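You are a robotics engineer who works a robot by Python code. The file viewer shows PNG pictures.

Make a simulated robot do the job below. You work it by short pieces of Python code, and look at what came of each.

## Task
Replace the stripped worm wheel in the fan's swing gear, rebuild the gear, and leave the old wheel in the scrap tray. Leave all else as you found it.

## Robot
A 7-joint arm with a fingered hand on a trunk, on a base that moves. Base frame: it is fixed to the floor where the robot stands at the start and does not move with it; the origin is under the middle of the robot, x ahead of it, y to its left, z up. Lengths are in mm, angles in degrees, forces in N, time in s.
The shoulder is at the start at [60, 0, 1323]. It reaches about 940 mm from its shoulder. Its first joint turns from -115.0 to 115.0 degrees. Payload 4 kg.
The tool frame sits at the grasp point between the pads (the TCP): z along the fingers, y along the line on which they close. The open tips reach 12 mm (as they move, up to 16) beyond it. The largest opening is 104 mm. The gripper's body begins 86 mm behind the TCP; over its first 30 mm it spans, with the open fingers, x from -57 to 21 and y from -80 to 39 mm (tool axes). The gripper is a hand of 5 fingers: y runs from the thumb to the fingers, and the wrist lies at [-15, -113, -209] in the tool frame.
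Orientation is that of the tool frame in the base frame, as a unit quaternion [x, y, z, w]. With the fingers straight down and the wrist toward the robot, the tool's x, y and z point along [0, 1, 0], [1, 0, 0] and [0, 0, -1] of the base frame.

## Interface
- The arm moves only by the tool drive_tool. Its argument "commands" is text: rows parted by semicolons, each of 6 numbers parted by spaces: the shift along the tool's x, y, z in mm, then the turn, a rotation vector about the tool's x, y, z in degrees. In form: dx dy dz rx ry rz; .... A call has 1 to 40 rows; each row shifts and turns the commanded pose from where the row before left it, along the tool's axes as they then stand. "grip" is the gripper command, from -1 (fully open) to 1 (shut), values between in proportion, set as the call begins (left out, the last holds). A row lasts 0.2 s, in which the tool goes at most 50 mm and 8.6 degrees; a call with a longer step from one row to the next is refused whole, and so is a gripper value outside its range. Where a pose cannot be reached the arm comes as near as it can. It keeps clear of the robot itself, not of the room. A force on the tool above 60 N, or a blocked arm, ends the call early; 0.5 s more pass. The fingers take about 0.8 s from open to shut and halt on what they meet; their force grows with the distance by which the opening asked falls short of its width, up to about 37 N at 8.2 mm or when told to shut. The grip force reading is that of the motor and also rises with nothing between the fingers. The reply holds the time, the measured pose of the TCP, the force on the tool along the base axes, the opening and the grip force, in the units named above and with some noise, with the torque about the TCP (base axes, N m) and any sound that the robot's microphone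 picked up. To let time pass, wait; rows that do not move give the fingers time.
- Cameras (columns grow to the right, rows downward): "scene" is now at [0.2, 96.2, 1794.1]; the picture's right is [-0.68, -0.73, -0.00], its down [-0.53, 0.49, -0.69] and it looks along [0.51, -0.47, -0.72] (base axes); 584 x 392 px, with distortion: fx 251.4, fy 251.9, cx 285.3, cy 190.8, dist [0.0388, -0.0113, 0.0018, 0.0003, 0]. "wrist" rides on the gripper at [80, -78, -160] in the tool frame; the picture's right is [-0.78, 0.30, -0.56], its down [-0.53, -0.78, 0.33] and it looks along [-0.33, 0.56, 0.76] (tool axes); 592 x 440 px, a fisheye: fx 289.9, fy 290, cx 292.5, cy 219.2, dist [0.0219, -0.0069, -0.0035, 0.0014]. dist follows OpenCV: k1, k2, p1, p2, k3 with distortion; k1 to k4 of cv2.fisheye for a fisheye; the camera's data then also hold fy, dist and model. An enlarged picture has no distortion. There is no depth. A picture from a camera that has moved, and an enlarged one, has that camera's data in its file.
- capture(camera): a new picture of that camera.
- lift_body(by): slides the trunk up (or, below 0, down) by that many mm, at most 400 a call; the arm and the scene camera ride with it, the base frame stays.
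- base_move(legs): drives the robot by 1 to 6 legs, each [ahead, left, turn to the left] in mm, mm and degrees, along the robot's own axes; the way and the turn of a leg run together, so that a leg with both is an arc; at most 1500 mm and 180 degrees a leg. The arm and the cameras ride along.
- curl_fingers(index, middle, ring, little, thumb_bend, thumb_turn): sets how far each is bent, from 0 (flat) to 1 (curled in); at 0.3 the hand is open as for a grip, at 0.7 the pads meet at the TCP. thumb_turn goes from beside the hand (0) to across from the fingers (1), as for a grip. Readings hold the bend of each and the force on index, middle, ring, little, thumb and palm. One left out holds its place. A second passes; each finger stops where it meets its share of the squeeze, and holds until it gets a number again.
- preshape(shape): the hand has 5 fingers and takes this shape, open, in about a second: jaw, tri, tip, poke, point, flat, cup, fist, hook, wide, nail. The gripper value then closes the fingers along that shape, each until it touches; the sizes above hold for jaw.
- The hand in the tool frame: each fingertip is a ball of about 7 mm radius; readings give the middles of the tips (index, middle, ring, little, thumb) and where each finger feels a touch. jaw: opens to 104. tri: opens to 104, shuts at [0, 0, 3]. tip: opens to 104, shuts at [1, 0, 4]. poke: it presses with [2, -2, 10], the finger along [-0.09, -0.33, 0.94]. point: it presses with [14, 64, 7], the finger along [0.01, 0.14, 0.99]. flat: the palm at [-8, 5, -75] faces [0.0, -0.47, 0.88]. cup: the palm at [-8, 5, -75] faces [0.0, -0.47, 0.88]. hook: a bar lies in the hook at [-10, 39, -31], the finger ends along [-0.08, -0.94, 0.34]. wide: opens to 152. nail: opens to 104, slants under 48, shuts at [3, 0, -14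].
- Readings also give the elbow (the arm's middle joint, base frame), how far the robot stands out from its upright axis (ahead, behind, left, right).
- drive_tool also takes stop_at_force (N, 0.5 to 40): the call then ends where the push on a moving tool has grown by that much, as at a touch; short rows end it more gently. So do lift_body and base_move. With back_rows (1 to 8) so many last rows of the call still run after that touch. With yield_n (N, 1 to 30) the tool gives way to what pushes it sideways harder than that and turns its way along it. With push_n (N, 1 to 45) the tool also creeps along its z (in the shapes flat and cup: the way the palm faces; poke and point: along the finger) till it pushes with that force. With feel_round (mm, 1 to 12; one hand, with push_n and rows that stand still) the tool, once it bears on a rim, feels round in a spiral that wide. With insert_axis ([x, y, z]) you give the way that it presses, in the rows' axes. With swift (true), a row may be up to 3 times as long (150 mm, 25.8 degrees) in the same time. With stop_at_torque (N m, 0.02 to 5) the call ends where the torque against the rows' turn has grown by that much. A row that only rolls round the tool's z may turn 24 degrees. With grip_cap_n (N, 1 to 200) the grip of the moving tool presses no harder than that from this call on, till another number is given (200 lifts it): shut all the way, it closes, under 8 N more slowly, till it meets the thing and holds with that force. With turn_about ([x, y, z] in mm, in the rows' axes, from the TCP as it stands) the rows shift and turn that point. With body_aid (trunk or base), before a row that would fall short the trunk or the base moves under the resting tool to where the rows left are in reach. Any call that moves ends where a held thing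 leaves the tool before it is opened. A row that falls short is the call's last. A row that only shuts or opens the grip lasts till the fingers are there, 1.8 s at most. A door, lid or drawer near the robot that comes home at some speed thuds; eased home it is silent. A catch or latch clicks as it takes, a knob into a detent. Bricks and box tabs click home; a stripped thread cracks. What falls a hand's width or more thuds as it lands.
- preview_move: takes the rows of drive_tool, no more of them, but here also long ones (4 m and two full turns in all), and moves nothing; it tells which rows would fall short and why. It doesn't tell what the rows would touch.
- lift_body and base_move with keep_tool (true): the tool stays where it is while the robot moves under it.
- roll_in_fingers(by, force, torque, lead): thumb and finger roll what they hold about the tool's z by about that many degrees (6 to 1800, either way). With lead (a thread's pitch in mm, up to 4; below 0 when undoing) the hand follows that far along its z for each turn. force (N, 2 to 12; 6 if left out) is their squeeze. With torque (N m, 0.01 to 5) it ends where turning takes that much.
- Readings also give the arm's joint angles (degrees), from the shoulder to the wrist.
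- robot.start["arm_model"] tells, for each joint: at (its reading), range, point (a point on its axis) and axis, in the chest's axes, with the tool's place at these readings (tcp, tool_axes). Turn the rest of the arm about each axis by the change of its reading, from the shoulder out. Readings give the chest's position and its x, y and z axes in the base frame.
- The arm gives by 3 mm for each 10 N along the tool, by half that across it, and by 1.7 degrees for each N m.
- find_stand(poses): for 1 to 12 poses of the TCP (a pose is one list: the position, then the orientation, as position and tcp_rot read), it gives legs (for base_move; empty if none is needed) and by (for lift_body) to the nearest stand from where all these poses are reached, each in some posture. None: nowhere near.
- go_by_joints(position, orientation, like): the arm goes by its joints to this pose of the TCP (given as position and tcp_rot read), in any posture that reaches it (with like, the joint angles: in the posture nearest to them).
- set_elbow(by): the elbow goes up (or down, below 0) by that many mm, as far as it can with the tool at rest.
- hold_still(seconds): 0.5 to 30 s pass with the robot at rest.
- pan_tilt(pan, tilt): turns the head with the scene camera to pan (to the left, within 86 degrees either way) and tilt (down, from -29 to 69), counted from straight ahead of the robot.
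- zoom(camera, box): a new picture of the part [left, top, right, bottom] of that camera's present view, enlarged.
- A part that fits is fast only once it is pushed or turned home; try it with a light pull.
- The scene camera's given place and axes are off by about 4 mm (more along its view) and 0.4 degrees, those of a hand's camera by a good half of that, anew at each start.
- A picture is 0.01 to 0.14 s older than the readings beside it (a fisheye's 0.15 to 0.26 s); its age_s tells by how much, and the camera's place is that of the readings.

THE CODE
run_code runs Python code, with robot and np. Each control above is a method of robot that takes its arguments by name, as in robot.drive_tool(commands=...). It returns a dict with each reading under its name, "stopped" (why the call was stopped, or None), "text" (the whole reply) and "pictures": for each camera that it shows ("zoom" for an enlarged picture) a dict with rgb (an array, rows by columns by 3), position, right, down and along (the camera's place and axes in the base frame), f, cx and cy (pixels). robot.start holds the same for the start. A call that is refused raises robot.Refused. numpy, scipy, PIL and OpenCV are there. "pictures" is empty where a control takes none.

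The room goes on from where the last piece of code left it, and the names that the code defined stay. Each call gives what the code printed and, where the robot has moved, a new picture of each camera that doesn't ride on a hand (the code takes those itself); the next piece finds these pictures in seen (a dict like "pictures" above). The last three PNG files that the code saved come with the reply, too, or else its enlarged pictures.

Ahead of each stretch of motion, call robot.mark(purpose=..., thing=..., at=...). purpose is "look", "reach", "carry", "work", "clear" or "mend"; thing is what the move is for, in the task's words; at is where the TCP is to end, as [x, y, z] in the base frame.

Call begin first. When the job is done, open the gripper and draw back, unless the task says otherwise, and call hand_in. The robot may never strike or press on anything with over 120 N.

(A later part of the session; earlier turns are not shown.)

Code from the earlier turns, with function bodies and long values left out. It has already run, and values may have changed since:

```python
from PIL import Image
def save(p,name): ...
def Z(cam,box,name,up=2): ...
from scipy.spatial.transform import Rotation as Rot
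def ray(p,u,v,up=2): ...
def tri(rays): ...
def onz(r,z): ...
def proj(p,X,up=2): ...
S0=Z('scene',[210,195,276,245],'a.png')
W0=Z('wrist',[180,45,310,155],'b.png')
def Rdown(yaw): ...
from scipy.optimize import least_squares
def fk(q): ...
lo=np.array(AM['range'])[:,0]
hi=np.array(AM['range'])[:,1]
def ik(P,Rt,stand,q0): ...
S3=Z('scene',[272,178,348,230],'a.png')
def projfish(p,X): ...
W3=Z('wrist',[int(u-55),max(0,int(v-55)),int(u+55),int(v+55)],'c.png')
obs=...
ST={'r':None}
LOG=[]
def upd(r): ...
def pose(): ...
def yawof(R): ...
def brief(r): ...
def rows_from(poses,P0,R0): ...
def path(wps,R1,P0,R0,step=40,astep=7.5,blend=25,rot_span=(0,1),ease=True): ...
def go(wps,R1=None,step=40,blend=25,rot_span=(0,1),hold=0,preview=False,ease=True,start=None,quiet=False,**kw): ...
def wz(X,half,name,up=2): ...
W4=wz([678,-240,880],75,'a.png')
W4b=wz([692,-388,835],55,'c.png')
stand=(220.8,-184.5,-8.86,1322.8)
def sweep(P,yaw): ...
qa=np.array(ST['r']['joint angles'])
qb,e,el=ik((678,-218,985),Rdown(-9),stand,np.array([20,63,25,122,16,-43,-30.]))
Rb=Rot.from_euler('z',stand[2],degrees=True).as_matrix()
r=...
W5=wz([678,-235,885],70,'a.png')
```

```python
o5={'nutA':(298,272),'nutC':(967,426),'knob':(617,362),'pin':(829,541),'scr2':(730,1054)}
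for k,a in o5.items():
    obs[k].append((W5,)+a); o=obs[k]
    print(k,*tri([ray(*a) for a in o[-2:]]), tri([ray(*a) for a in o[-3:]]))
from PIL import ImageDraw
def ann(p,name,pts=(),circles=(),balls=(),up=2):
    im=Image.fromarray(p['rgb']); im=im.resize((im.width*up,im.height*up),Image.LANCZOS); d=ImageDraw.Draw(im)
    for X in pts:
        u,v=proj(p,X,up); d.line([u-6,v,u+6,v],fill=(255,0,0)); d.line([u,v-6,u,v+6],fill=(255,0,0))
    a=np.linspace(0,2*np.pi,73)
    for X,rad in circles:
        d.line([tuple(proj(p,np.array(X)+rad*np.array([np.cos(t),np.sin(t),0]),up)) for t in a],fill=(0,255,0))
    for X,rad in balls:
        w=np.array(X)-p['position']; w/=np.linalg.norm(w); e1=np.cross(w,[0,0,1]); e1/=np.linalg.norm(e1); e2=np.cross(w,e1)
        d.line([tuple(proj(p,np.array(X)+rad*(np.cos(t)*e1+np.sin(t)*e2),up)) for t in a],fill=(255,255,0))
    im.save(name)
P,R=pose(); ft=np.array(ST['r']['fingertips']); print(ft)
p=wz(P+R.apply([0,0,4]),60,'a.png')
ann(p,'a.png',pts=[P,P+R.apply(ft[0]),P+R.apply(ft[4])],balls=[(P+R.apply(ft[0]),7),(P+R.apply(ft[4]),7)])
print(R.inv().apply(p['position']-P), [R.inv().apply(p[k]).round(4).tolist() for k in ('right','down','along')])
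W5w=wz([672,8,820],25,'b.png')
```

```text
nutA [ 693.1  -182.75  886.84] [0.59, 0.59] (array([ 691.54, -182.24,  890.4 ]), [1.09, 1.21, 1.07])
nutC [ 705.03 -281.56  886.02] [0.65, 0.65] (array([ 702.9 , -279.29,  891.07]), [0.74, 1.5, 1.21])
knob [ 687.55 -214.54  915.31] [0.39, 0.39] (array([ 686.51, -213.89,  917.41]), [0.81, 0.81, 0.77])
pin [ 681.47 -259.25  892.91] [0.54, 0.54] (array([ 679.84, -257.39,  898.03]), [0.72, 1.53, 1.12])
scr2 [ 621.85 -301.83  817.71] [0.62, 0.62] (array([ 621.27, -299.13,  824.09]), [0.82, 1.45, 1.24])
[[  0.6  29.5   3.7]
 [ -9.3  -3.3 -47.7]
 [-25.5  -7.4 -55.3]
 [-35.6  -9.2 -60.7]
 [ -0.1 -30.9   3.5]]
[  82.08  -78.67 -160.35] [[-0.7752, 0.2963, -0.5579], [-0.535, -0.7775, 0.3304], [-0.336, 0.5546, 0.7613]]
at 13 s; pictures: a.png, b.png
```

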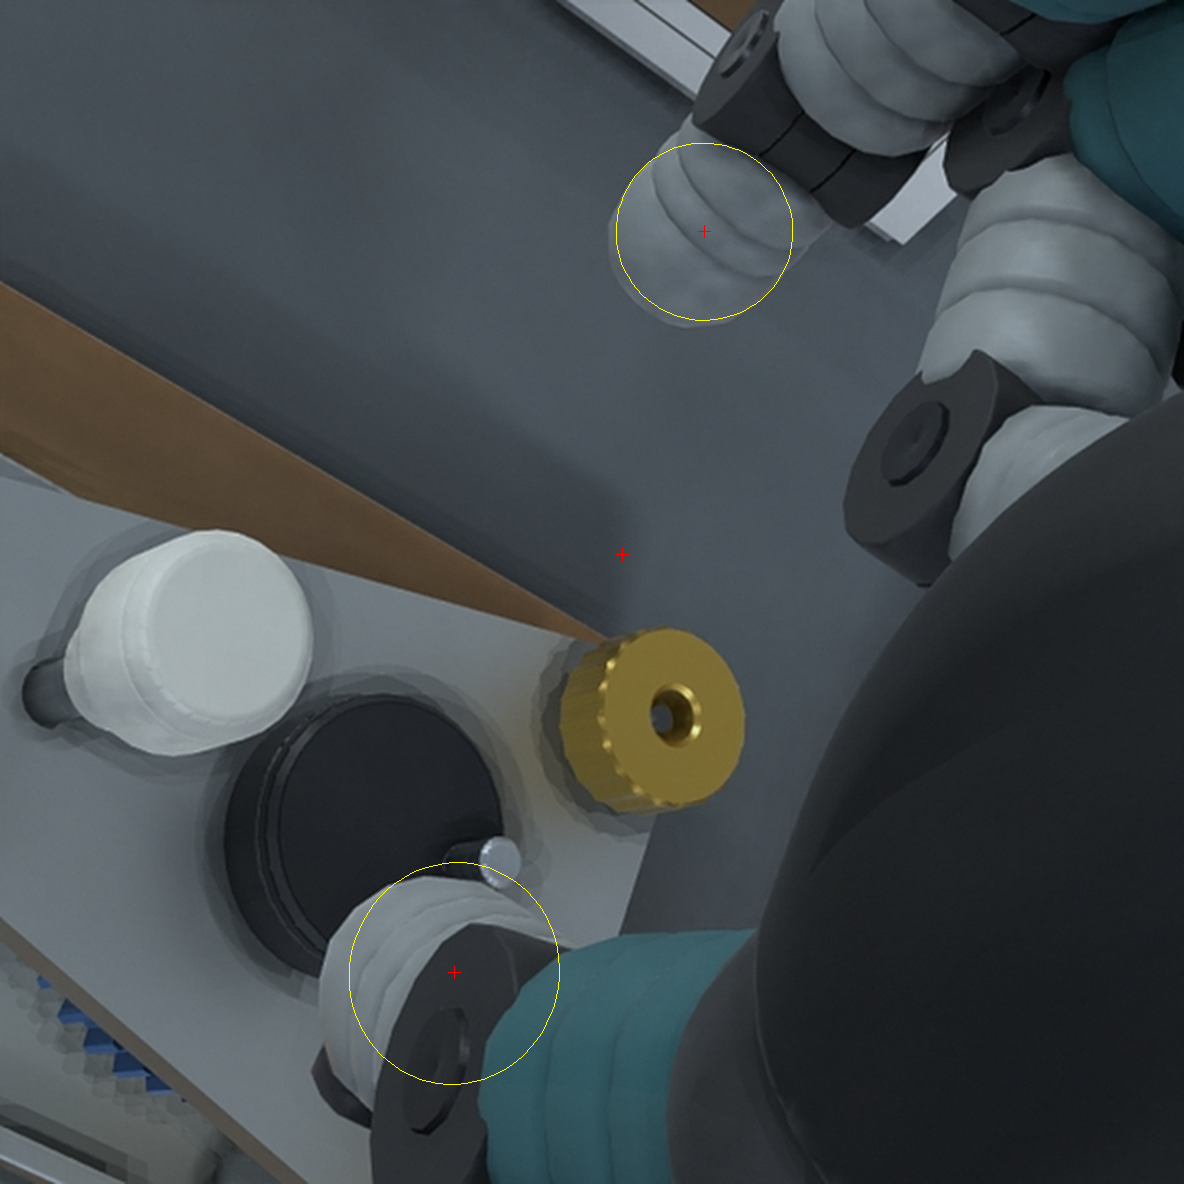

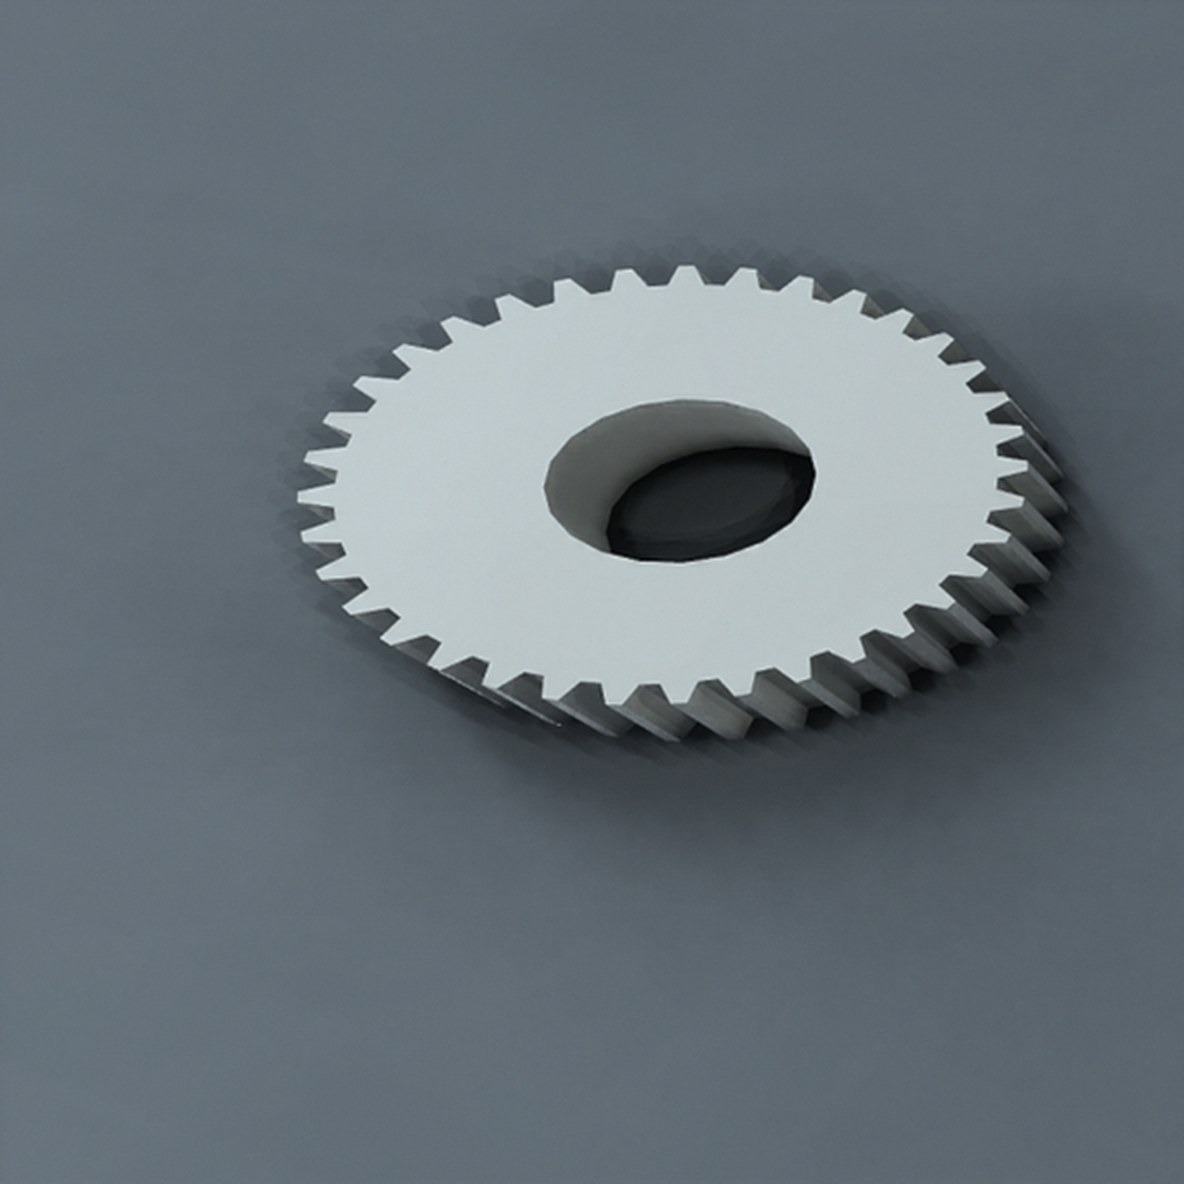

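```python
r=upd(robot.hold_still(seconds=0.5)); brief(r); P,R=pose(); print(r['joint angles'], r['chest position'], r['tcp_rot'])
for nm,pp in (('W5',W5),('p',p),('W5w',W5w)): print(nm,pp['position'],R.inv().apply(pp['position']-P), [R.inv().apply(pp[k]).round(4).tolist() for k in ('right','down','along')],pp['f'],pp['cx'],pp['cy'])
l=[x for x in LOG if abs(x['t']-9.3)<0.06][0]; P4=np.array(l['position']); R4=Rot.from_quat(l['tcp_rot'])
for nm,pp in (('W4',W4),('W4b',W4b)): print(nm,pp['position'],R4.inv().apply(pp['position']-P4), [R4.inv().apply(pp[k]).round(4).tolist() for k in ('right','down','along')],pp['f'],pp['cx'],pp['cy'])
for l in (LOG[0],[x for x in LOG if abs(x['t']-9.3)<0.06][0],r):
    pc,Rc,_=fk(l['joint angles']); A=np.array(l['chest axes']).T
    print(A@pc+l['chest position'],l['position'])
print(onz(ray(W5,967,426),894),onz(ray(p,677,715),894),onz(ray(W4,1027,524),894))
print(onz(ray(W5,298,272),894),onz(ray(W4,314,303),894))
```

```text
t 13.4 P [683.2, -216.6, 979.7] yaw -8.9 tilt(-0.2,-0.1) F [-0.3, 0.4, -0.1] T [-0.02, -0.01, 0.01] w 45.6 gf 0.1 ff [0.0, 0.1, 0.0, 0.1, 0.0, 0.1] stop None
    {'mean force': [-0.27, -0.16, 0.13]}
[17.8, 55.7, 23.0, 126.2, 20.1, -39.2, -30.8] [222.8, -182.3, 1324.1] [0.76, 0.65, -0.002, 0.0]
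W5 [ 618.8 -122.8 1140. ] [  82.19  -78.58 -160.35] [[-0.7752, 0.2963, -0.5579], [-0.535, -0.7775, 0.3304], [-0.336, 0.5546, 0.7613]] 1046.7 476.6 -42.7
p [ 618.8 -122.8 1140. ] [  82.19  -78.58 -160.35] [[-0.7752, 0.2963, -0.5579], [-0.535, -0.7775, 0.3304], [-0.336, 0.5546, 0.7613]] 1339.8 328.7 29.2
W5w [ 618.8 -122.8 1140. ] [  82.19  -78.58 -160.35] [[-0.7752, 0.2963, -0.5579], [-0.535, -0.7775, 0.3304], [-0.336, 0.5546, 0.7613]] 1281.5 1976.8 256.0
W4 [ 585.  -237.4 1145.3] [  80.72  -77.76 -160.3 ] [[-0.7759, 0.2967, -0.5569], [-0.535, -0.7771, 0.3313], [-0.3345, 0.555, 0.7617]] 835.5 780.7 254.7
W4b [ 585.  -237.4 1145.3] [  80.72  -77.76 -160.3 ] [[-0.7759, 0.2967, -0.5569], [-0.535, -0.7771, 0.3313], [-0.3345, 0.555, 0.7617]] 1440.3 434.5 -24.0
[ 406.75 -588.09 1106.78] [407.1, -588.1, 1105.3]
[ 647.14 -328.91  986.66] [649.3, -329.2, 985.0]
[ 681.36 -214.08  980.  ] [683.2, -216.6, 979.7]
[ 702.96 -276.89  894.  ] [ 702.82 -277.2   894.  ] [ 700.66 -280.01  894.  ]
[ 691.58 -181.23  894.  ] [ 689.51 -184.16  894.  ]
at 13 s; pictures: scene
```

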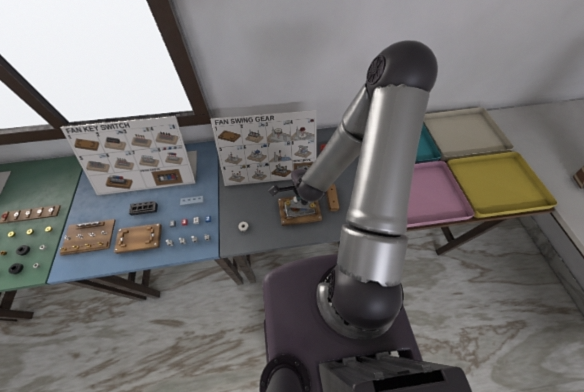

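```python
def snap(X,half,name,up=2):
    p=wz(X,half,name,up); P,R=pose(); p['P']=P; p['R']=R; p['ft']=np.array(ST['r']['fingertips']); return p
W5['P'],W5['R']=pose()
r=go([686,-213.5,928],Rdown(-9),step=25,hold=1); print(r['joint angles'],r['chest position'],r['robot x, y, heading'])
W6=snap([680,-225,890],80,'a.png'); print(W6['R'].inv().apply(W6['position']-W6['P']))
```

```text
t 14.6 P [686.1, -213.0, 927.8] yaw -8.9 tilt(-0.2,0.3) F [-0.4, 0.6, 0.3] T [0.0, -0.01, 0.04] w 45.6 gf 0.0 ff [0.0, 0.0, 0.0, 0.1, 0.0, 0.0] stop None
    {"joints allow a turn about the tool's z of": [330.0, -230.0]}
[17.1, 65.9, 21.5, 121.0, 15.5, -43.7, -29.3] [222.9, -182.4, 1324.1] [222.2, -183.2, -8.8]
[  82.15  -78.52 -160.22]
at 15 s; pictures: scene, a.png
```

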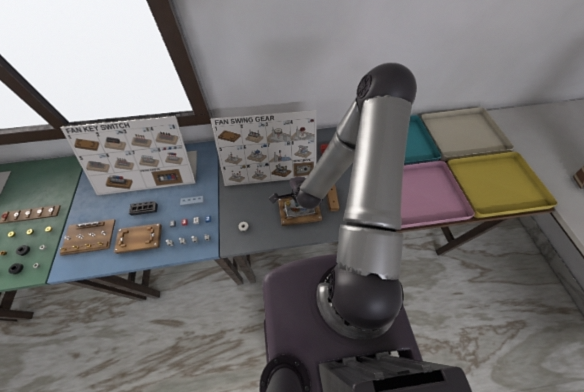

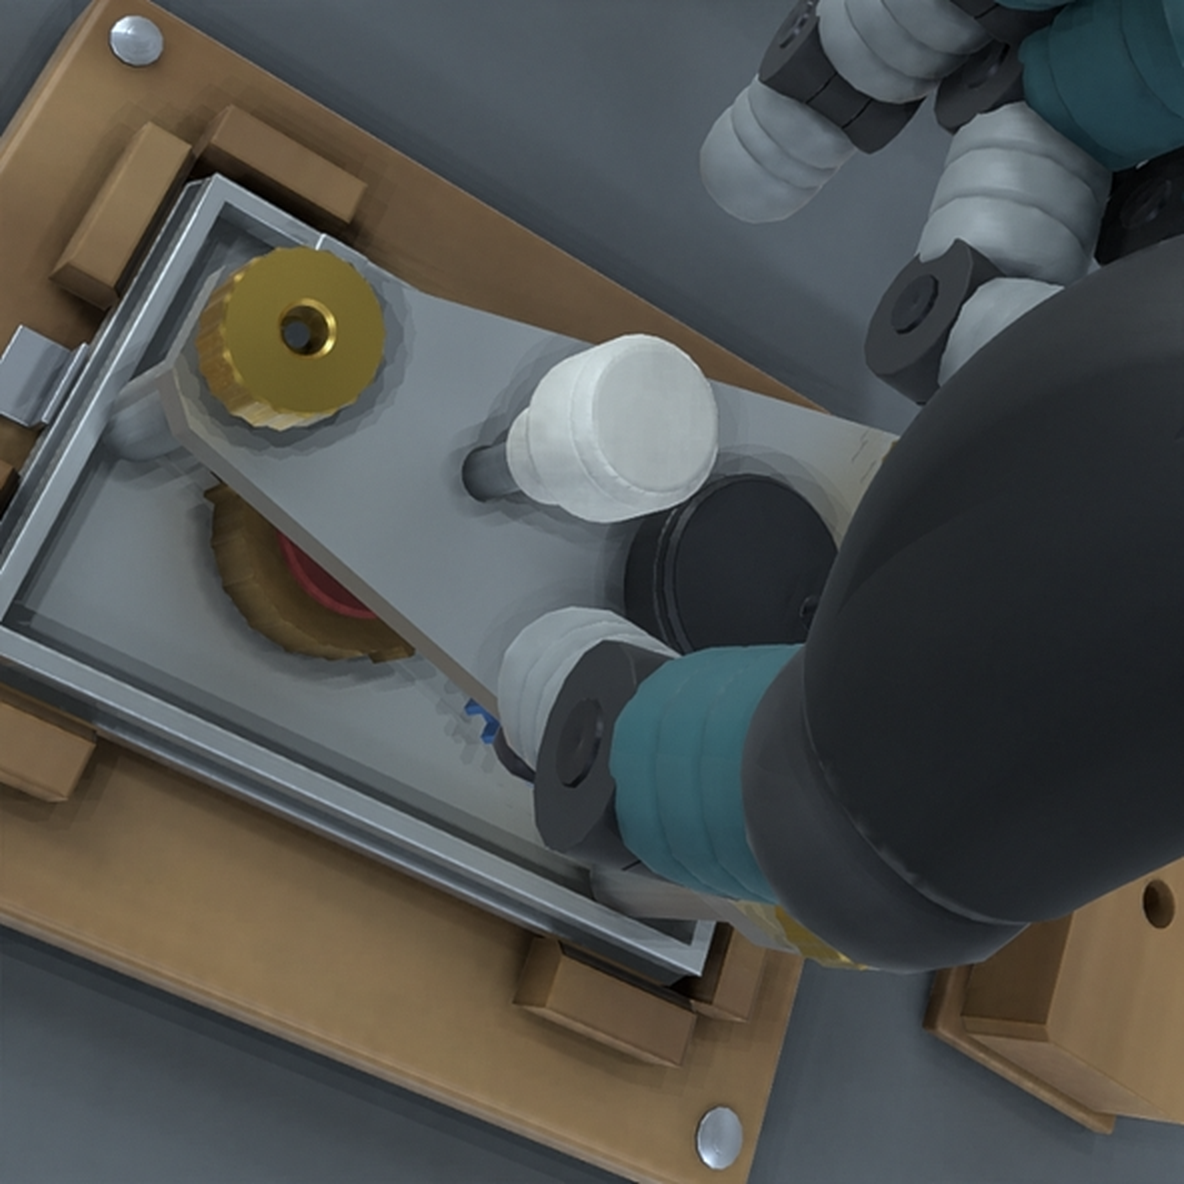

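```python
for k,a in {'nutA':(308,327),'knob':(655,414),'scr4':(137,41),'scr2':(720,1138),'hBL':(217,173),'hFR':(701,975),'h1':(1159,904)}.items(): obs.setdefault(k,[]).append((W6,)+a)
obs['scr4']+=[(W4,374,170),(S3,128,324),(S0,233,428)]
obs['hBL']+=[(W4,414,267),(W5,240,112)]; obs['hFR']+=[(W4,828,965),(W5,710,896)]
for k in ('nutA','knob','scr2','hBL','hFR'):
    print(k,*tri([ray(*a) for a in obs[k] if a[0] is W5 or a[0] is W6]))
def BA(obs,groups,ref):
    # groups: list of (list of pictures, sigma_t, sigma_rot)
    names=list(obs); X0=np.array([tri([ray(*a) for a in obs[k]])[0] for k in names])
    def gi(p):
        for i,g in enumerate(groups):
            if any(p is q for q in g[0]): return i
    def cam(p,x):
        i=gi(p); d=x[6*i:6*i+6]; Rm=Rot.from_rotvec(np.radians(d[3:])).as_matrix()
        q=dict(p); q['position']=p['position']+d[:3]
        for a in ('right','down','along'): q[a]=Rm@p[a]
        return q
    n=len(groups)*6
    def f(x):
        res=[]; X=dict(zip(names,x[n:].reshape(-1,3)))
        for k in names:
            for p,u,v in obs[k]: res+=list((proj(cam(p,x),X[k])-[u,v])/1.5)
        for i,g in enumerate(groups): res+=list(x[6*i:6*i+3]/g[1])+list(x[6*i+3:6*i+6]/g[2])
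        for grp in (('nutA','nutB','nutC'),('scr1','scr2','scr3','scr4'),('h1','h2'),('hBL','hFR')):
            for a in grp[1:]: res.append((X[a][2]-X[grp[0]][2])/0.1)
        return np.array(res)
    s=least_squares(f,np.r_[np.zeros(n),X0.ravel()])
    print('cost',s.cost,len(s.fun)); print(s.x[:n].reshape(-1,6))
    X=dict(zip(names,s.x[n:].reshape(-1,3)))
    for k in names: print(k,X[k],[np.round(np.linalg.norm(proj(cam(p,s.x),X[k])-[u,v]),1) for p,u,v in obs[k]])
    return X,(lambda p: cam(p,s.x))
groups=[([S0],6,0.5),([W0],5,0.4),([S3],5,0.5),([W3],3,0.3),([W4,W4b],2.5,0.3),([W5],0.3,0.25),([W6],0.3,0.25)]
X,camf=BA(obs,groups,None)
```

```text
nutA [ 699.23 -188.39  865.75] [0.83, 0.83]
knob [ 691.6  -220.5   901.69] [0.59, 0.59]
scr2 [ 621.31 -303.26  815.06] [1.19, 1.19]
hBL [ 741.66 -186.81  797.28] [0.74, 0.74]
hFR [ 641.65 -290.17  822.62] [1.1, 1.1]
cost 32.42818203456009 185
[[ 0.96  0.98  5.89  0.19 -0.    0.02]
 [ 2.4  -1.54 -1.61  0.18  0.1  -0.  ]
 [-0.99 -0.96  3.5   0.3  -0.13 -0.02]
 [-0.39  0.03 -0.45 -0.1   0.04 -0.15]
 [ 0.61  0.97 -2.25 -0.07 -0.12  0.05]
 [-0.08  0.01 -0.24 -0.06  0.22  0.03]
 [ 0.06 -0.01  0.25 -0.21 -0.21  0.02]]
nutA [ 691.77 -182.7   888.98] [np.float64(0.3), np.float64(1.9), np.float64(1.1), np.float64(0.7), np.float64(1.0), np.float64(1.6), np.float64(1.5)]
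nutB [ 651.98 -271.99  888.98] [np.float64(1.4), np.float64(1.2), np.float64(0.4), np.float64(0.2), np.float64(0.4)]
nutC [ 703.42 -279.85  888.99] [np.float64(0.4), np.float64(1.1), np.float64(1.6), np.float64(0.7), np.float64(1.1), np.float64(1.1)]
knob [ 686.73 -214.16  916.01] [np.float64(1.8), np.float64(3.4), np.float64(0.4), np.float64(1.3), np.float64(2.4), np.float64(2.4), np.float64(0.6)]
pin [ 680.03 -257.68  896.46] [np.float64(0.4), np.float64(1.7), np.float64(0.2), np.float64(0.9), np.float64(1.6), np.float64(0.7)]
scr1 [ 644.37 -149.01  822.91] [np.float64(0.0), np.float64(0.2), np.float64(0.4), np.float64(0.7)]
scr2 [ 621.39 -299.53  822.92] [np.float64(1.1), np.float64(0.6), np.float64(1.4), np.float64(0.7), np.float64(2.5), np.float64(2.0), np.float64(1.3)]
scr3 [ 724.32 -315.04  822.92] [np.float64(0.5), np.float64(0.4), np.float64(0.6), np.float64(0.3), np.float64(0.7)]
h1 [ 669.61 -380.91  827.2 ] [np.float64(0.5), np.float64(0.2), np.float64(0.6), np.float64(0.6), np.float64(0.7), np.float64(0.7)]
h2 [ 728.06 -394.48  827.19] [np.float64(0.4), np.float64(0.8), np.float64(0.6), np.float64(0.4), np.float64(0.5)]
scr4 [ 746.96 -164.78  822.9 ] [np.float64(0.7), np.float64(1.2), np.float64(1.0), np.float64(0.4)]
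hBL [ 727.92 -179.98  832.99] [np.float64(2.1), np.float64(1.5), np.float64(1.1)]
hFR [ 640.55 -285.01  832.98] [np.float64(2.9), np.float64(5.2), np.float64(1.4)]
at 15 s; pictures: none, as the robot has not moved
```

```python
W6c=camf(W6); W4c=camf(W4); W5c=camf(W5); W0c=camf(W0)
K=X['knob']; A_=X['nutA']
def dz(P,d): return np.array(P,float)+[0,0,d]
def atz(P,z): return np.array([P[0],P[1],z],float)
uu=(X['scr2']+X['scr3']-X['scr1']-X['scr4']); uu/=np.linalg.norm(uu); vv=np.array([-uu[1],uu[0],0]); C0=(X['scr1']+X['scr2']+X['scr3']+X['scr4'])/4; C0[2]=0
def G(u,v,z): return C0+u*uu+v*vv+[0,0,z]
def toG(P): return np.array([(P-C0)@uu,(P-C0)@vv,P[2]])
print(np.degrees(np.arctan2(vv[1],vv[0])),C0)
for k in X: print(k,toG(X[k]))
CR=G(14,0,889)
circ=[(K,7.5),(dz(K,-2),9),(dz(K,-14),9),(dz(K,-24),5.5),(dz(K,-37),3.2),(A_,10),(dz(A_,-10),10),(CR,13.5),(dz(CR,-9),14)]
ann(W6c,'a.png',circles=circ); ann(W0c,'b.png',circles=circ); ann(W4c,'c.png',circles=circ)
```

```text
-8.624297323158002 [ 684.26 -232.09    0.  ]
nutA [-49.9    0.01 888.98]
nutB [ 44.34 -25.93 888.98]
nutC [ 44.4   26.1  888.99]
knob [-18.04  -0.25 916.01]
pin [ 25.99  -0.35 896.46]
scr1 [-76.11 -51.9  822.91]
scr2 [ 76.16 -52.05 822.92]
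scr3 [ 76.06  52.05 822.92]
h1 [149.38   7.83 827.2 ]
h2 [154.03  67.65 827.19]
scr4 [-75.9  51.9 822.9]
hBL [-58.02  35.35 832.99]
hFR [ 58.93 -35.28 832.98]
at 15 s; pictures: a.png, b.png, c.png
```

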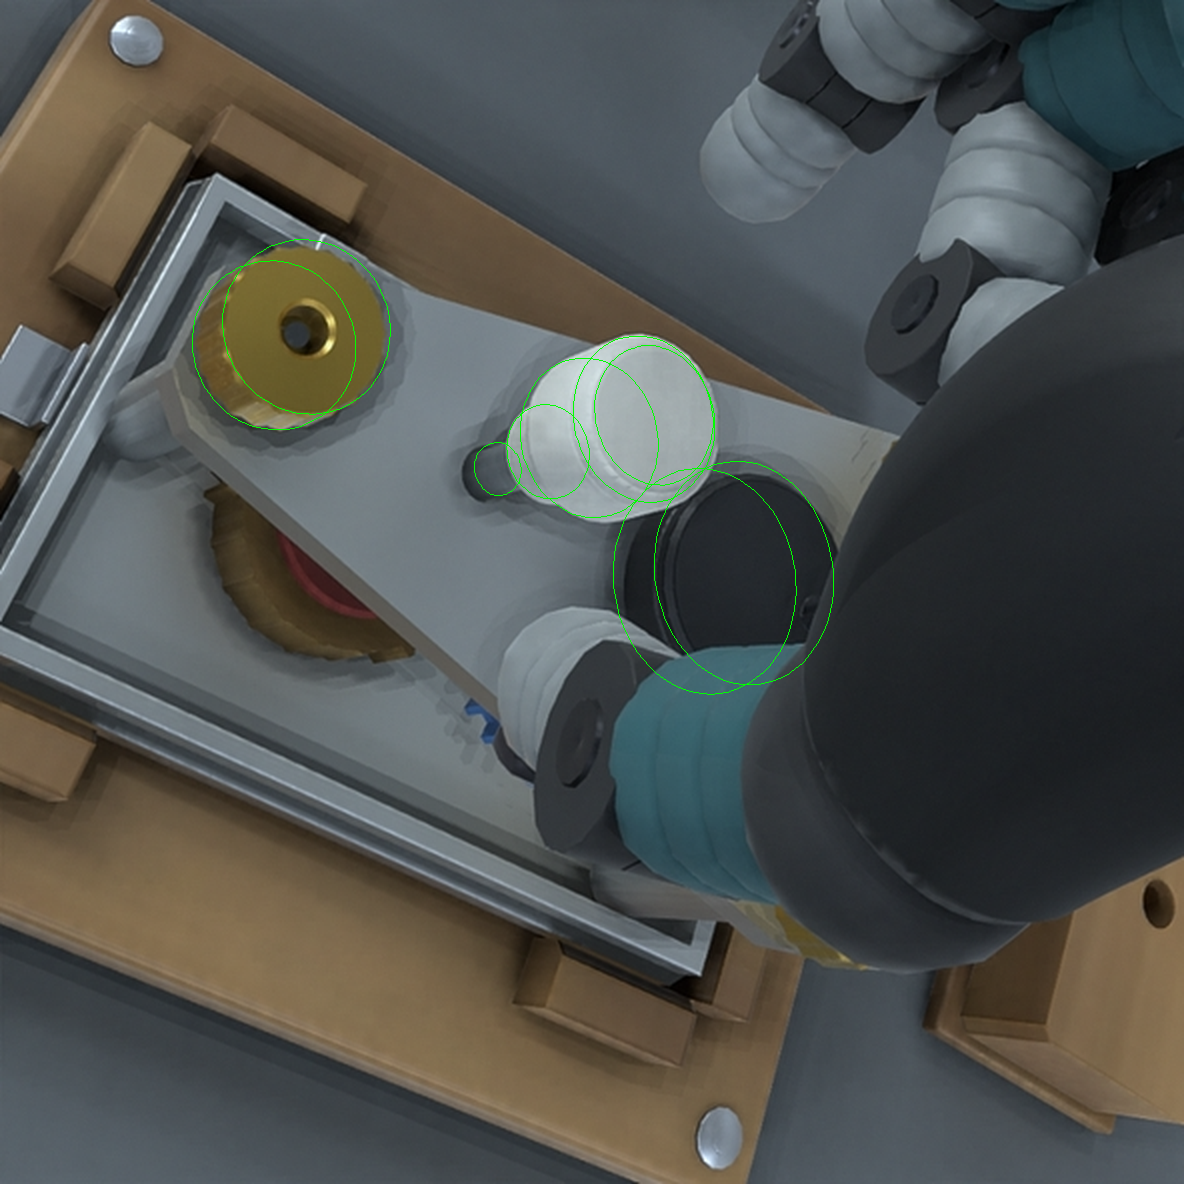

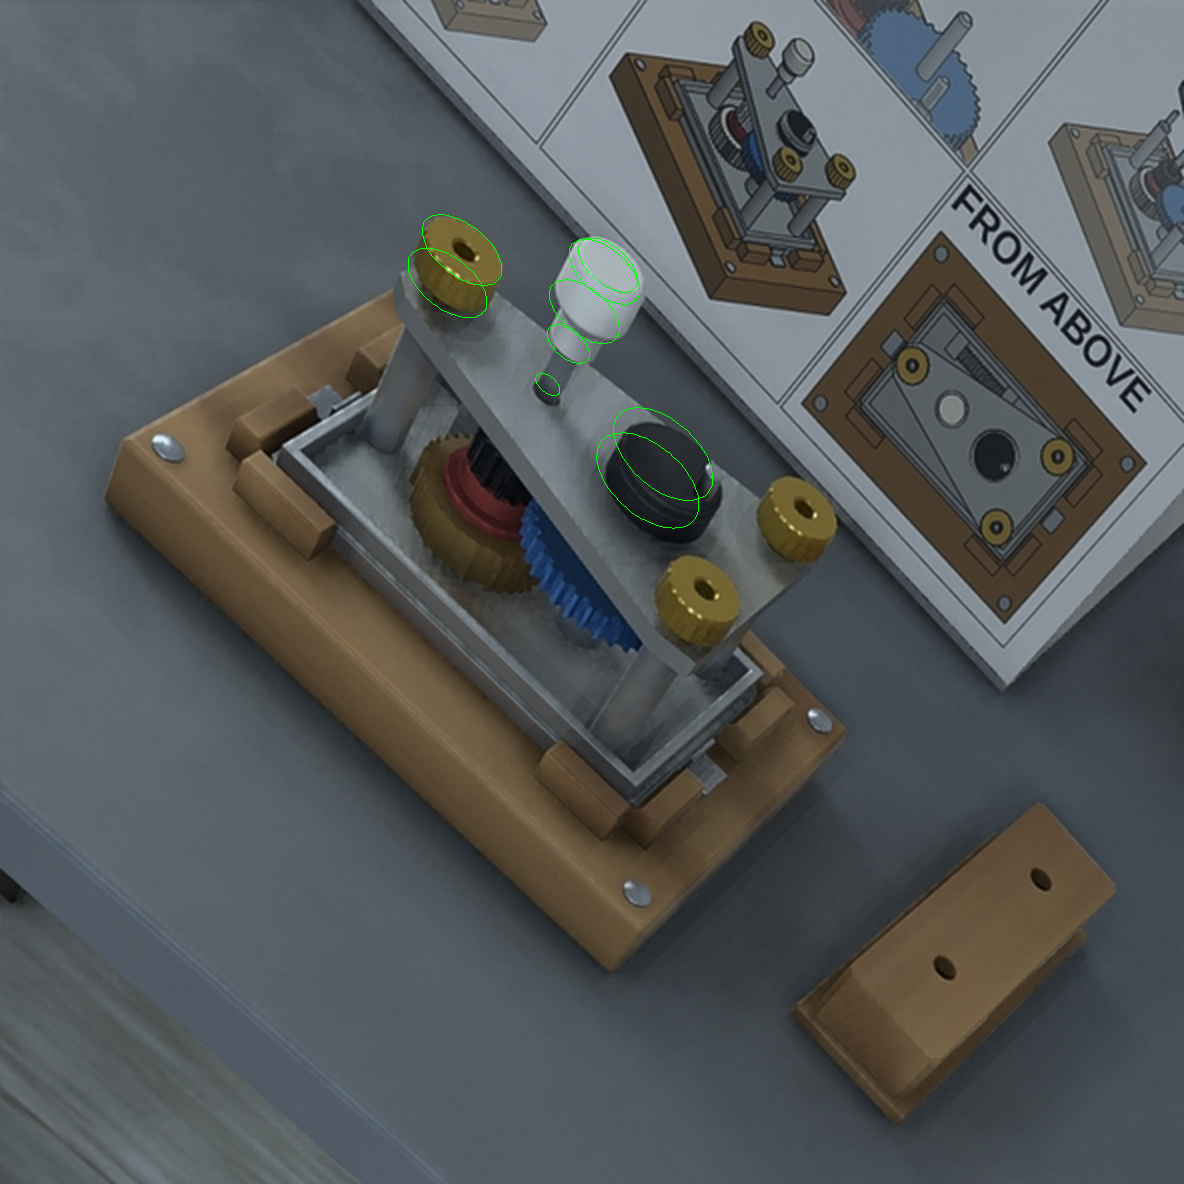

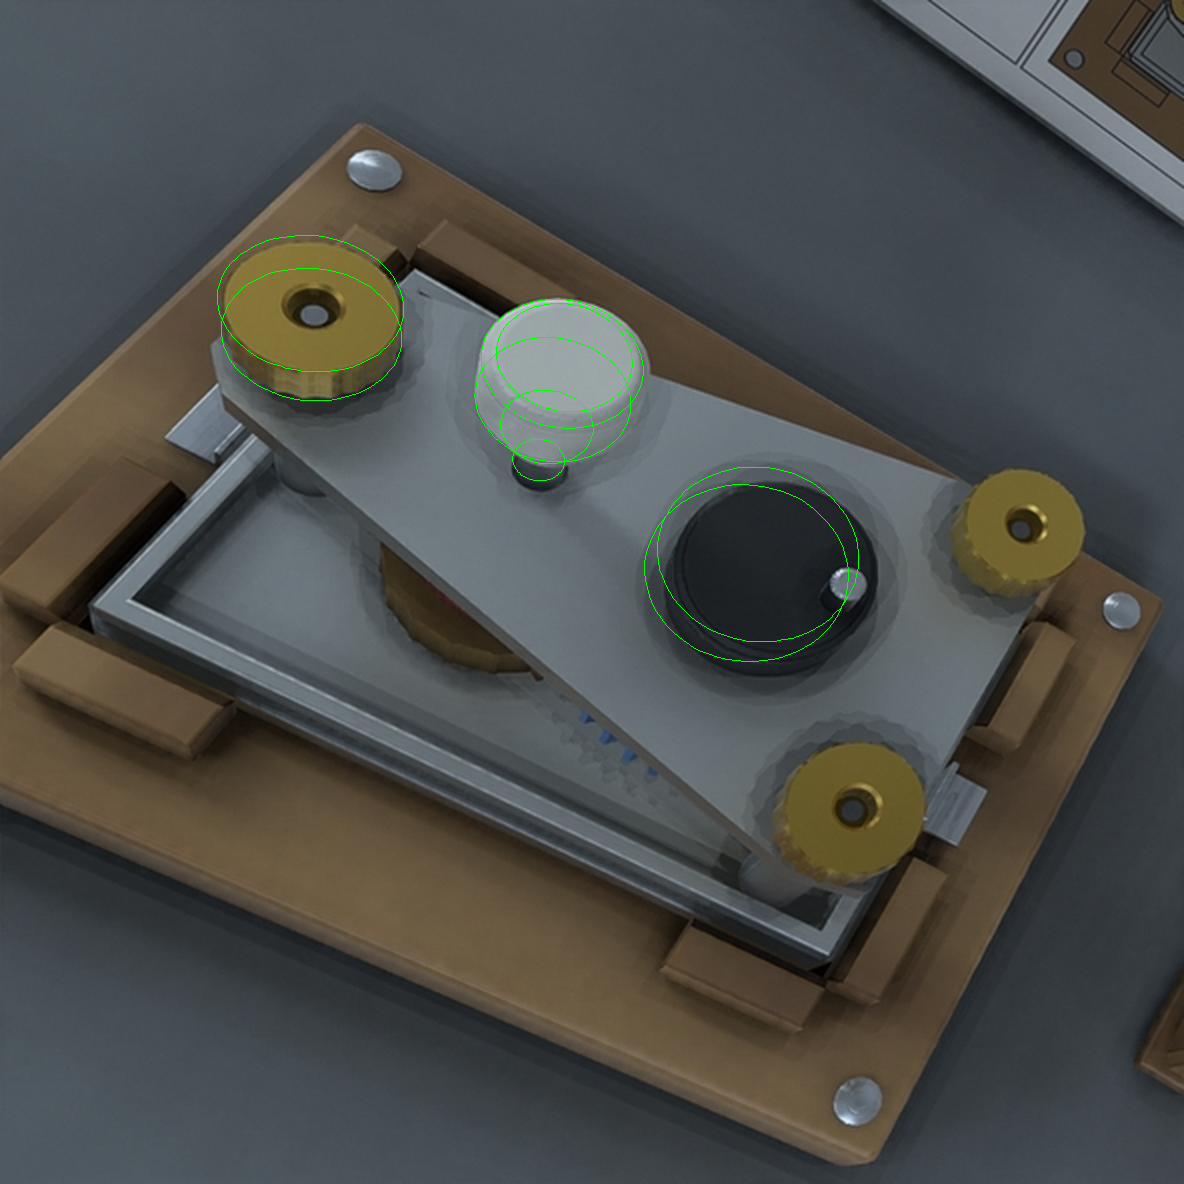

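```python
YAW=-8.6
def grip(g,cap=None,n=1,**kw):
    if cap is not None: kw['grip_cap_n']=cap
    r=upd(robot.drive_tool(commands='; '.join(['0 0 0 0 0 0']*n),grip=g,**kw)); brief(r); print('   tips',r['fingertips'][0],r['fingertips'][4]); return r
r=go([687.5,-215,913],Rdown(YAW),step=10,grip=0.35)
r=grip(1,cap=18)
W7=snap([686,-214,900],70,'a.png')
```

```text
t 15.7 P [687.7, -214.7, 914.2] yaw -8.9 tilt(0.3,-0.0) F [0.2, 0.0, -0.8] T [0.01, 0.0, -0.01] w 30.1 gf 0.1 ff [0.0, 0.0, 0.0, 0.1, 0.0, 0.1] stop None
    {"joints allow a turn about the tool's z of": [330.0, -230.0]}
t 17.4 P [687.7, -214.5, 913.9] yaw -8.9 tilt(0.3,-0.0) F [0.0, -0.1, -0.2] T [0.04, 0.04, 0.0] w 13.2 gf 15.6 ff [13.5, 0.0, 0.0, 0.0, 13.1, 0.1] stop None
    {'mean force': [-0.18, 0.04, 0.23], 'touch': [[-0.7, 9.2, 3.7], None, None, None, [-1.4, -9.4, 2.9]], "joints allow a turn about the tool's z of": [330.0, -230.0]}
   tips [-0.3, 13.0, 4.2] [-0.5, -13.5, 3.3]
at 17 s; pictures: scene, a.png
```

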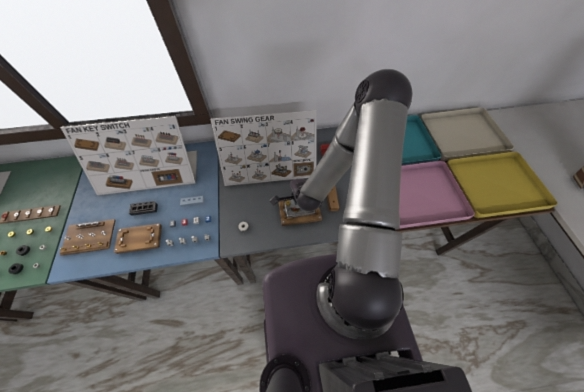

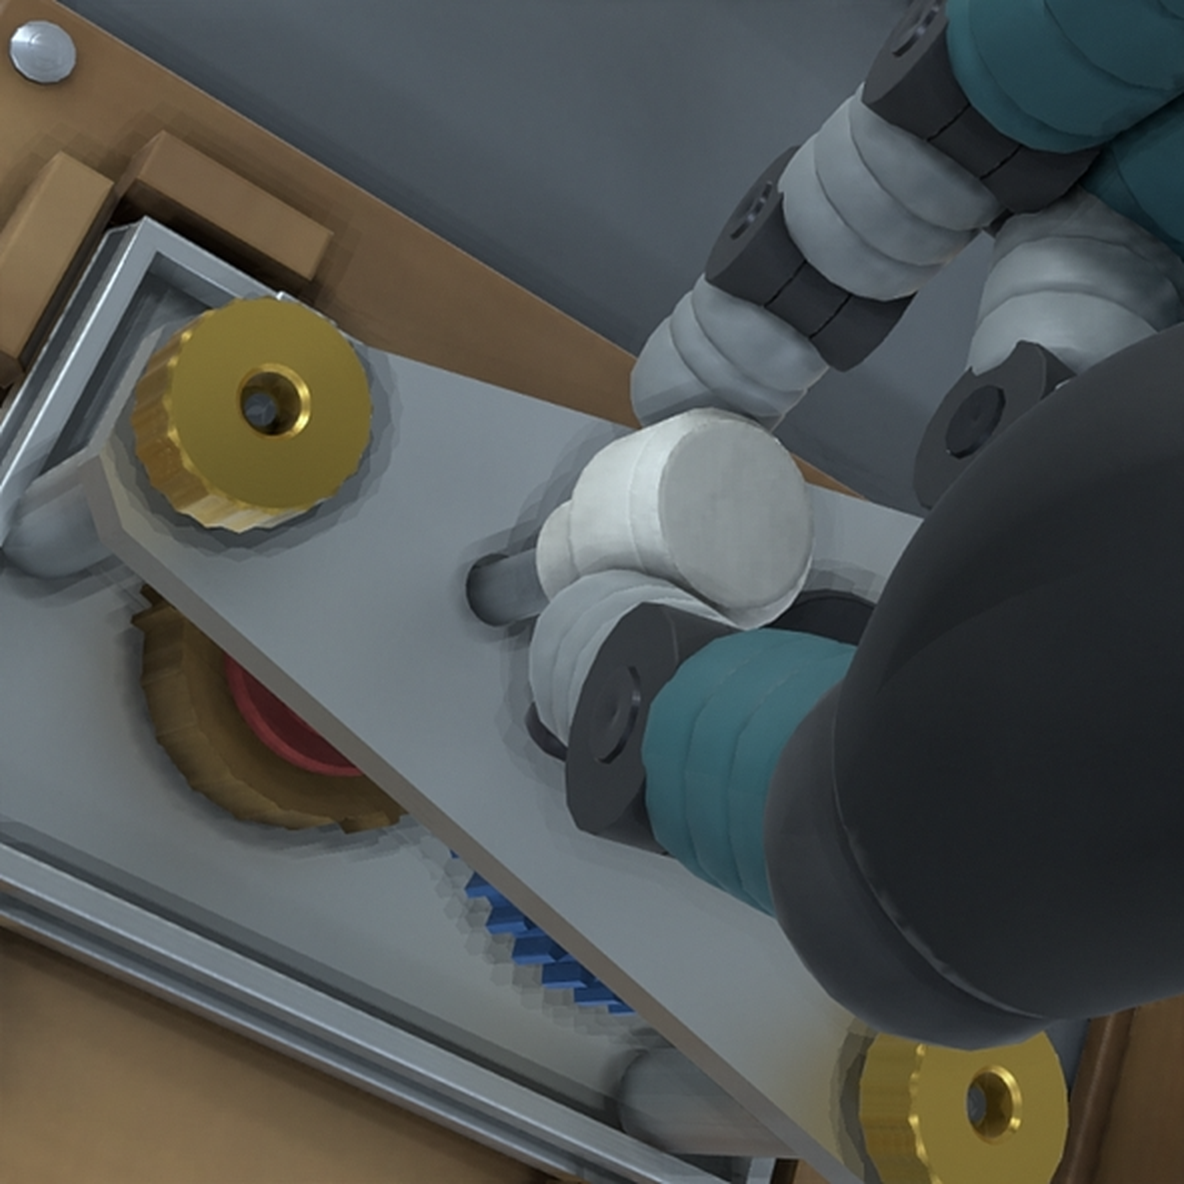

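```python
REC={}
REC['knob_seat']=pose()
robot.mark(purpose='work',thing='white knob',at=[687.7,-214.6,934])
P,R=pose()
r=go(P+[0,0,5],step=1.5,ease=False)
r=go(P+[0,0,22],step=5)
W8=snap([686,-214,910],60,'a.png')
```

```text
t 18.4 P [685.8, -214.1, 914.9] yaw -8.4 tilt(0.2,0.1) F [0.7, -0.9, -7.0] T [-0.01, -0.04, 0.0] w 12.2 gf 18.0 ff [15.8, 0.0, 0.0, 0.0, 15.1, 0.0] stop None
    {'touch': [[-0.8, 8.4, 4.5], None, None, None, [-1.3, -9.2, 2.6]], "joints allow a turn about the tool's z of": [330.0, -230.0]}
t 20.1 P [690.0, -214.9, 939.9] yaw -8.5 tilt(-0.1,-0.2) F [0.4, 0.5, -0.1] T [0.0, 0.0, 0.01] w 12.3 gf 17.9 ff [16.8, 0.0, 0.1, 0.1, 16.7, 0.1] stop None
    {'touch': [[0.0, 9.2, 4.3], None, None, None, [-0.6, -8.8, 3.0]], "joints allow a turn about the tool's z of": [330.0, -230.0], 'heard': 'pop'}
at 20 s; pictures: scene, a.png
```

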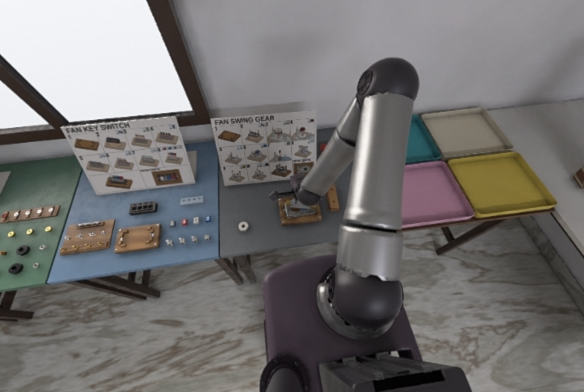

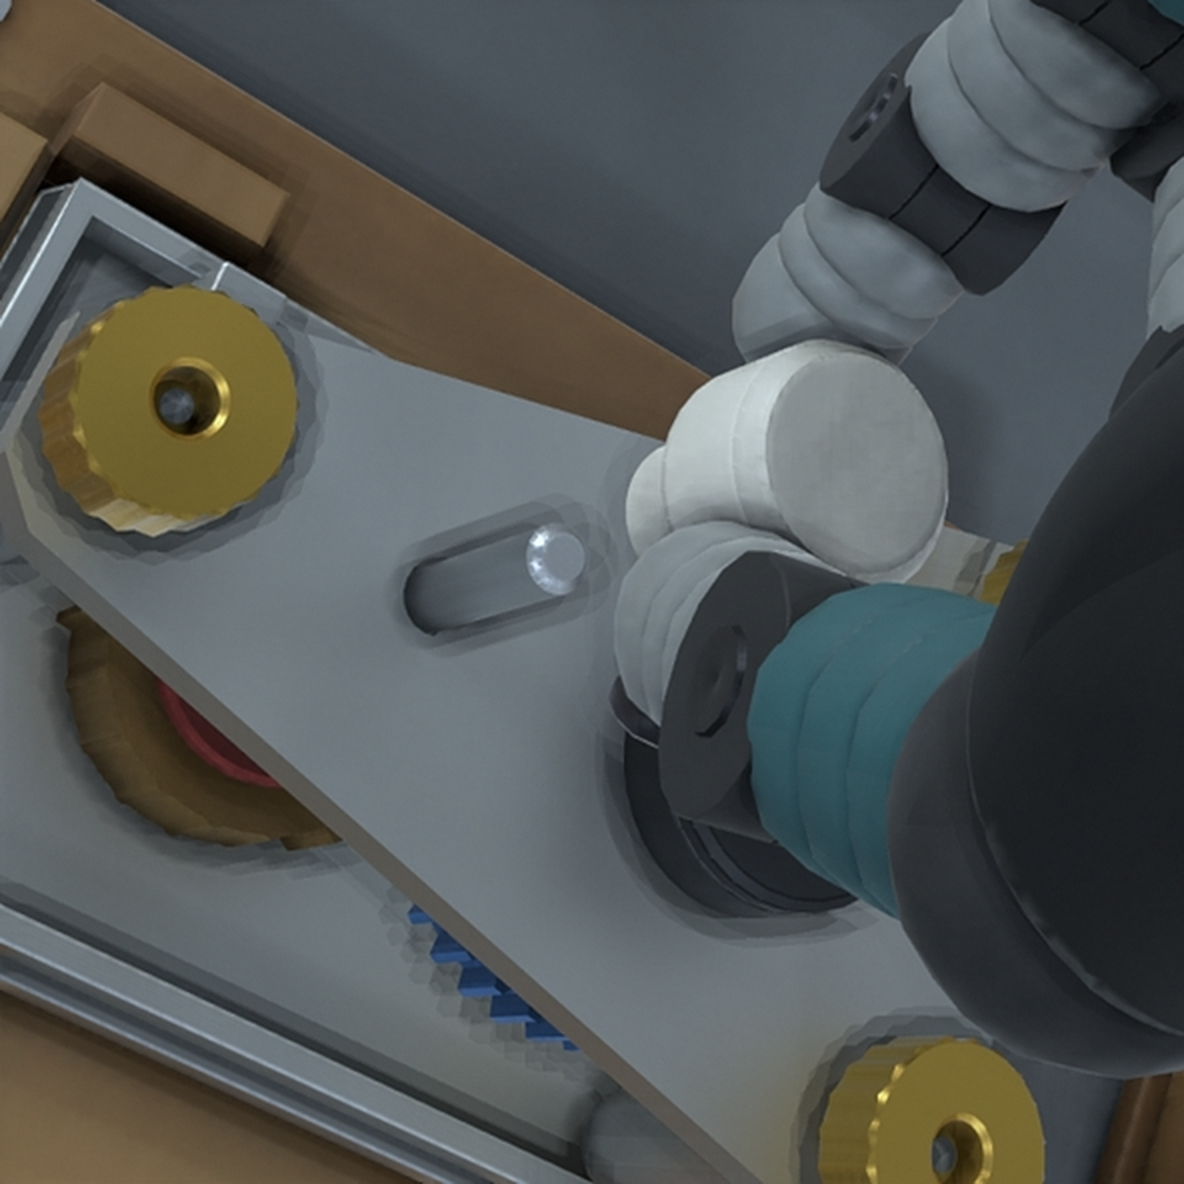

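```python
def intool(p,u,v,zt):
    o,d=ray(p,u,v); o=p['R'].inv().apply(o-p['P']); d=p['R'].inv().apply(d); return o+d*(zt-o[2])/d[2]
print('knob top in tool',intool(W7,737,512,-2.1),intool(W8,857,455,-2.1))
def pnp(p,feat,sr=0.3):
    def cam(x):
        Rm=Rot.from_rotvec(np.radians(x[3:])).as_matrix(); q=dict(p); q['position']=p['position']+x[:3]
        for a in ('right','down','along'): q[a]=Rm@p[a]
        return q
    def f(x):
        q=cam(x); return np.r_[np.concatenate([(proj(q,X[k] if isinstance(k,str) else np.array(k))-uv)/1.5 for k,uv in feat]),x[:3]/2,x[3:]/sr]
    s=least_squares(f,np.zeros(6)); print('pnp',s.x,'res px',np.round(np.abs(s.fun[:-6]).max()*1.5,1)); return cam(s.x)
W7c=pnp(W7,[('nutA',(275,402)),('nutB',(993,1103)),('scr4',(43,52)),('hBL',(146,216))])
W8c=pnp(W8,[('nutA',(192,397)),('nutB',(963,1153)),('hBL',(81,179))])
print(toG(onz(ray(W7c,737,512),916)))
def onaxis(r,P):
    o,d=r; t=((P[:2]-o[:2])@d[:2])/(d[:2]@d[:2]); Q=o+t*d; return Q[2],np.linalg.norm(Q[:2]-P[:2])
print('shaft top',onaxis(ray(W8c,557,560),G(-18,0,0)),'plate',onaxis(ray(W8c,436,597),G(-18,0,0)))
ST['cmd']=None
def down(dist,f=1.5,step=1.0,**kw):
    n=int(np.ceil(dist/step)); P,R=pose(); d=R.inv().apply([0,0,-dist/n])
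    r=upd(robot.drive_tool(commands='; '.join(['%.4f %.4f %.4f 0 0 0'%tuple(d)]*n),stop_at_force=f,**kw)); brief(r); return r
def rel(d,step=5,hold=0,**kw):
    P,R=pose(); return go(P+np.array(d,float),R,step=step,hold=hold,**kw)
robot.mark(purpose='carry',thing='white knob',at=list(G(-135,90,826)))
r=go([G(-60,30,948),G(-135,90,930),G(-135,90,834)],Rdown(YAW),blend=40,hold=1)
r=down(16)
W9=snap(G(-135,90,815),60,'a.png')
```

```text
knob top in tool [-2.54  0.14 -2.1 ] [-0.91 -1.17 -2.1 ]
pnp [ 0.46  1.21 -0.92 -0.08  0.03 -0.05] res px 2.1
pnp [-0.8  -0.74 -1.23  0.01 -0.15  0.1 ] res px 0.7
[-16.73   0.62 916.  ]
shaft top (np.float64(898.5548135388502), np.float64(0.26824989653938985)) plate (np.float64(875.1709361754281), np.float64(0.041438051040230336))
t 22.5 P [792.0, -112.5, 834.0] yaw -8.5 tilt(-0.1,-0.2) F [1.1, -0.7, 0.4] T [-0.01, -0.01, -0.02] w 12.4 gf 18.5 ff [16.6, 0.1, 0.1, 0.0, 16.5, 0.1] stop None
    {'touch': [[-0.6, 8.8, 4.1], None, None, None, [-1.3, -9.1, 3.2]], "joints allow a turn about the tool's z of": [320.0, -200.0]}
t 25.9 P [791.5, -111.9, 821.0] yaw -8.4 tilt(-0.3,-0.2) F [-1.0, -0.3, -0.9] T [-0.03, -0.05, 0.01] w 11.4 gf 18.0 ff [16.7, 0.0, 0.0, 0.0, 16.7, 0.0] stop stopped in row 15: the force on the tool changed by as much as was asked; the commanded pose now lies on the row's line, as far along as the tool got
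    {'touch': [[-0.9, 10.7, 3.3], None, None, None, [0.3, -7.5, 3.0]], "joints allow a turn about the tool's z of": [320.0, -190.0], 'stopped in row 15': "the force on the tool changed by as much as was asked; the commanded pose now lies on the row's line, as far along as the tool got"}
at 26 s; pictures: scene, a.png
```

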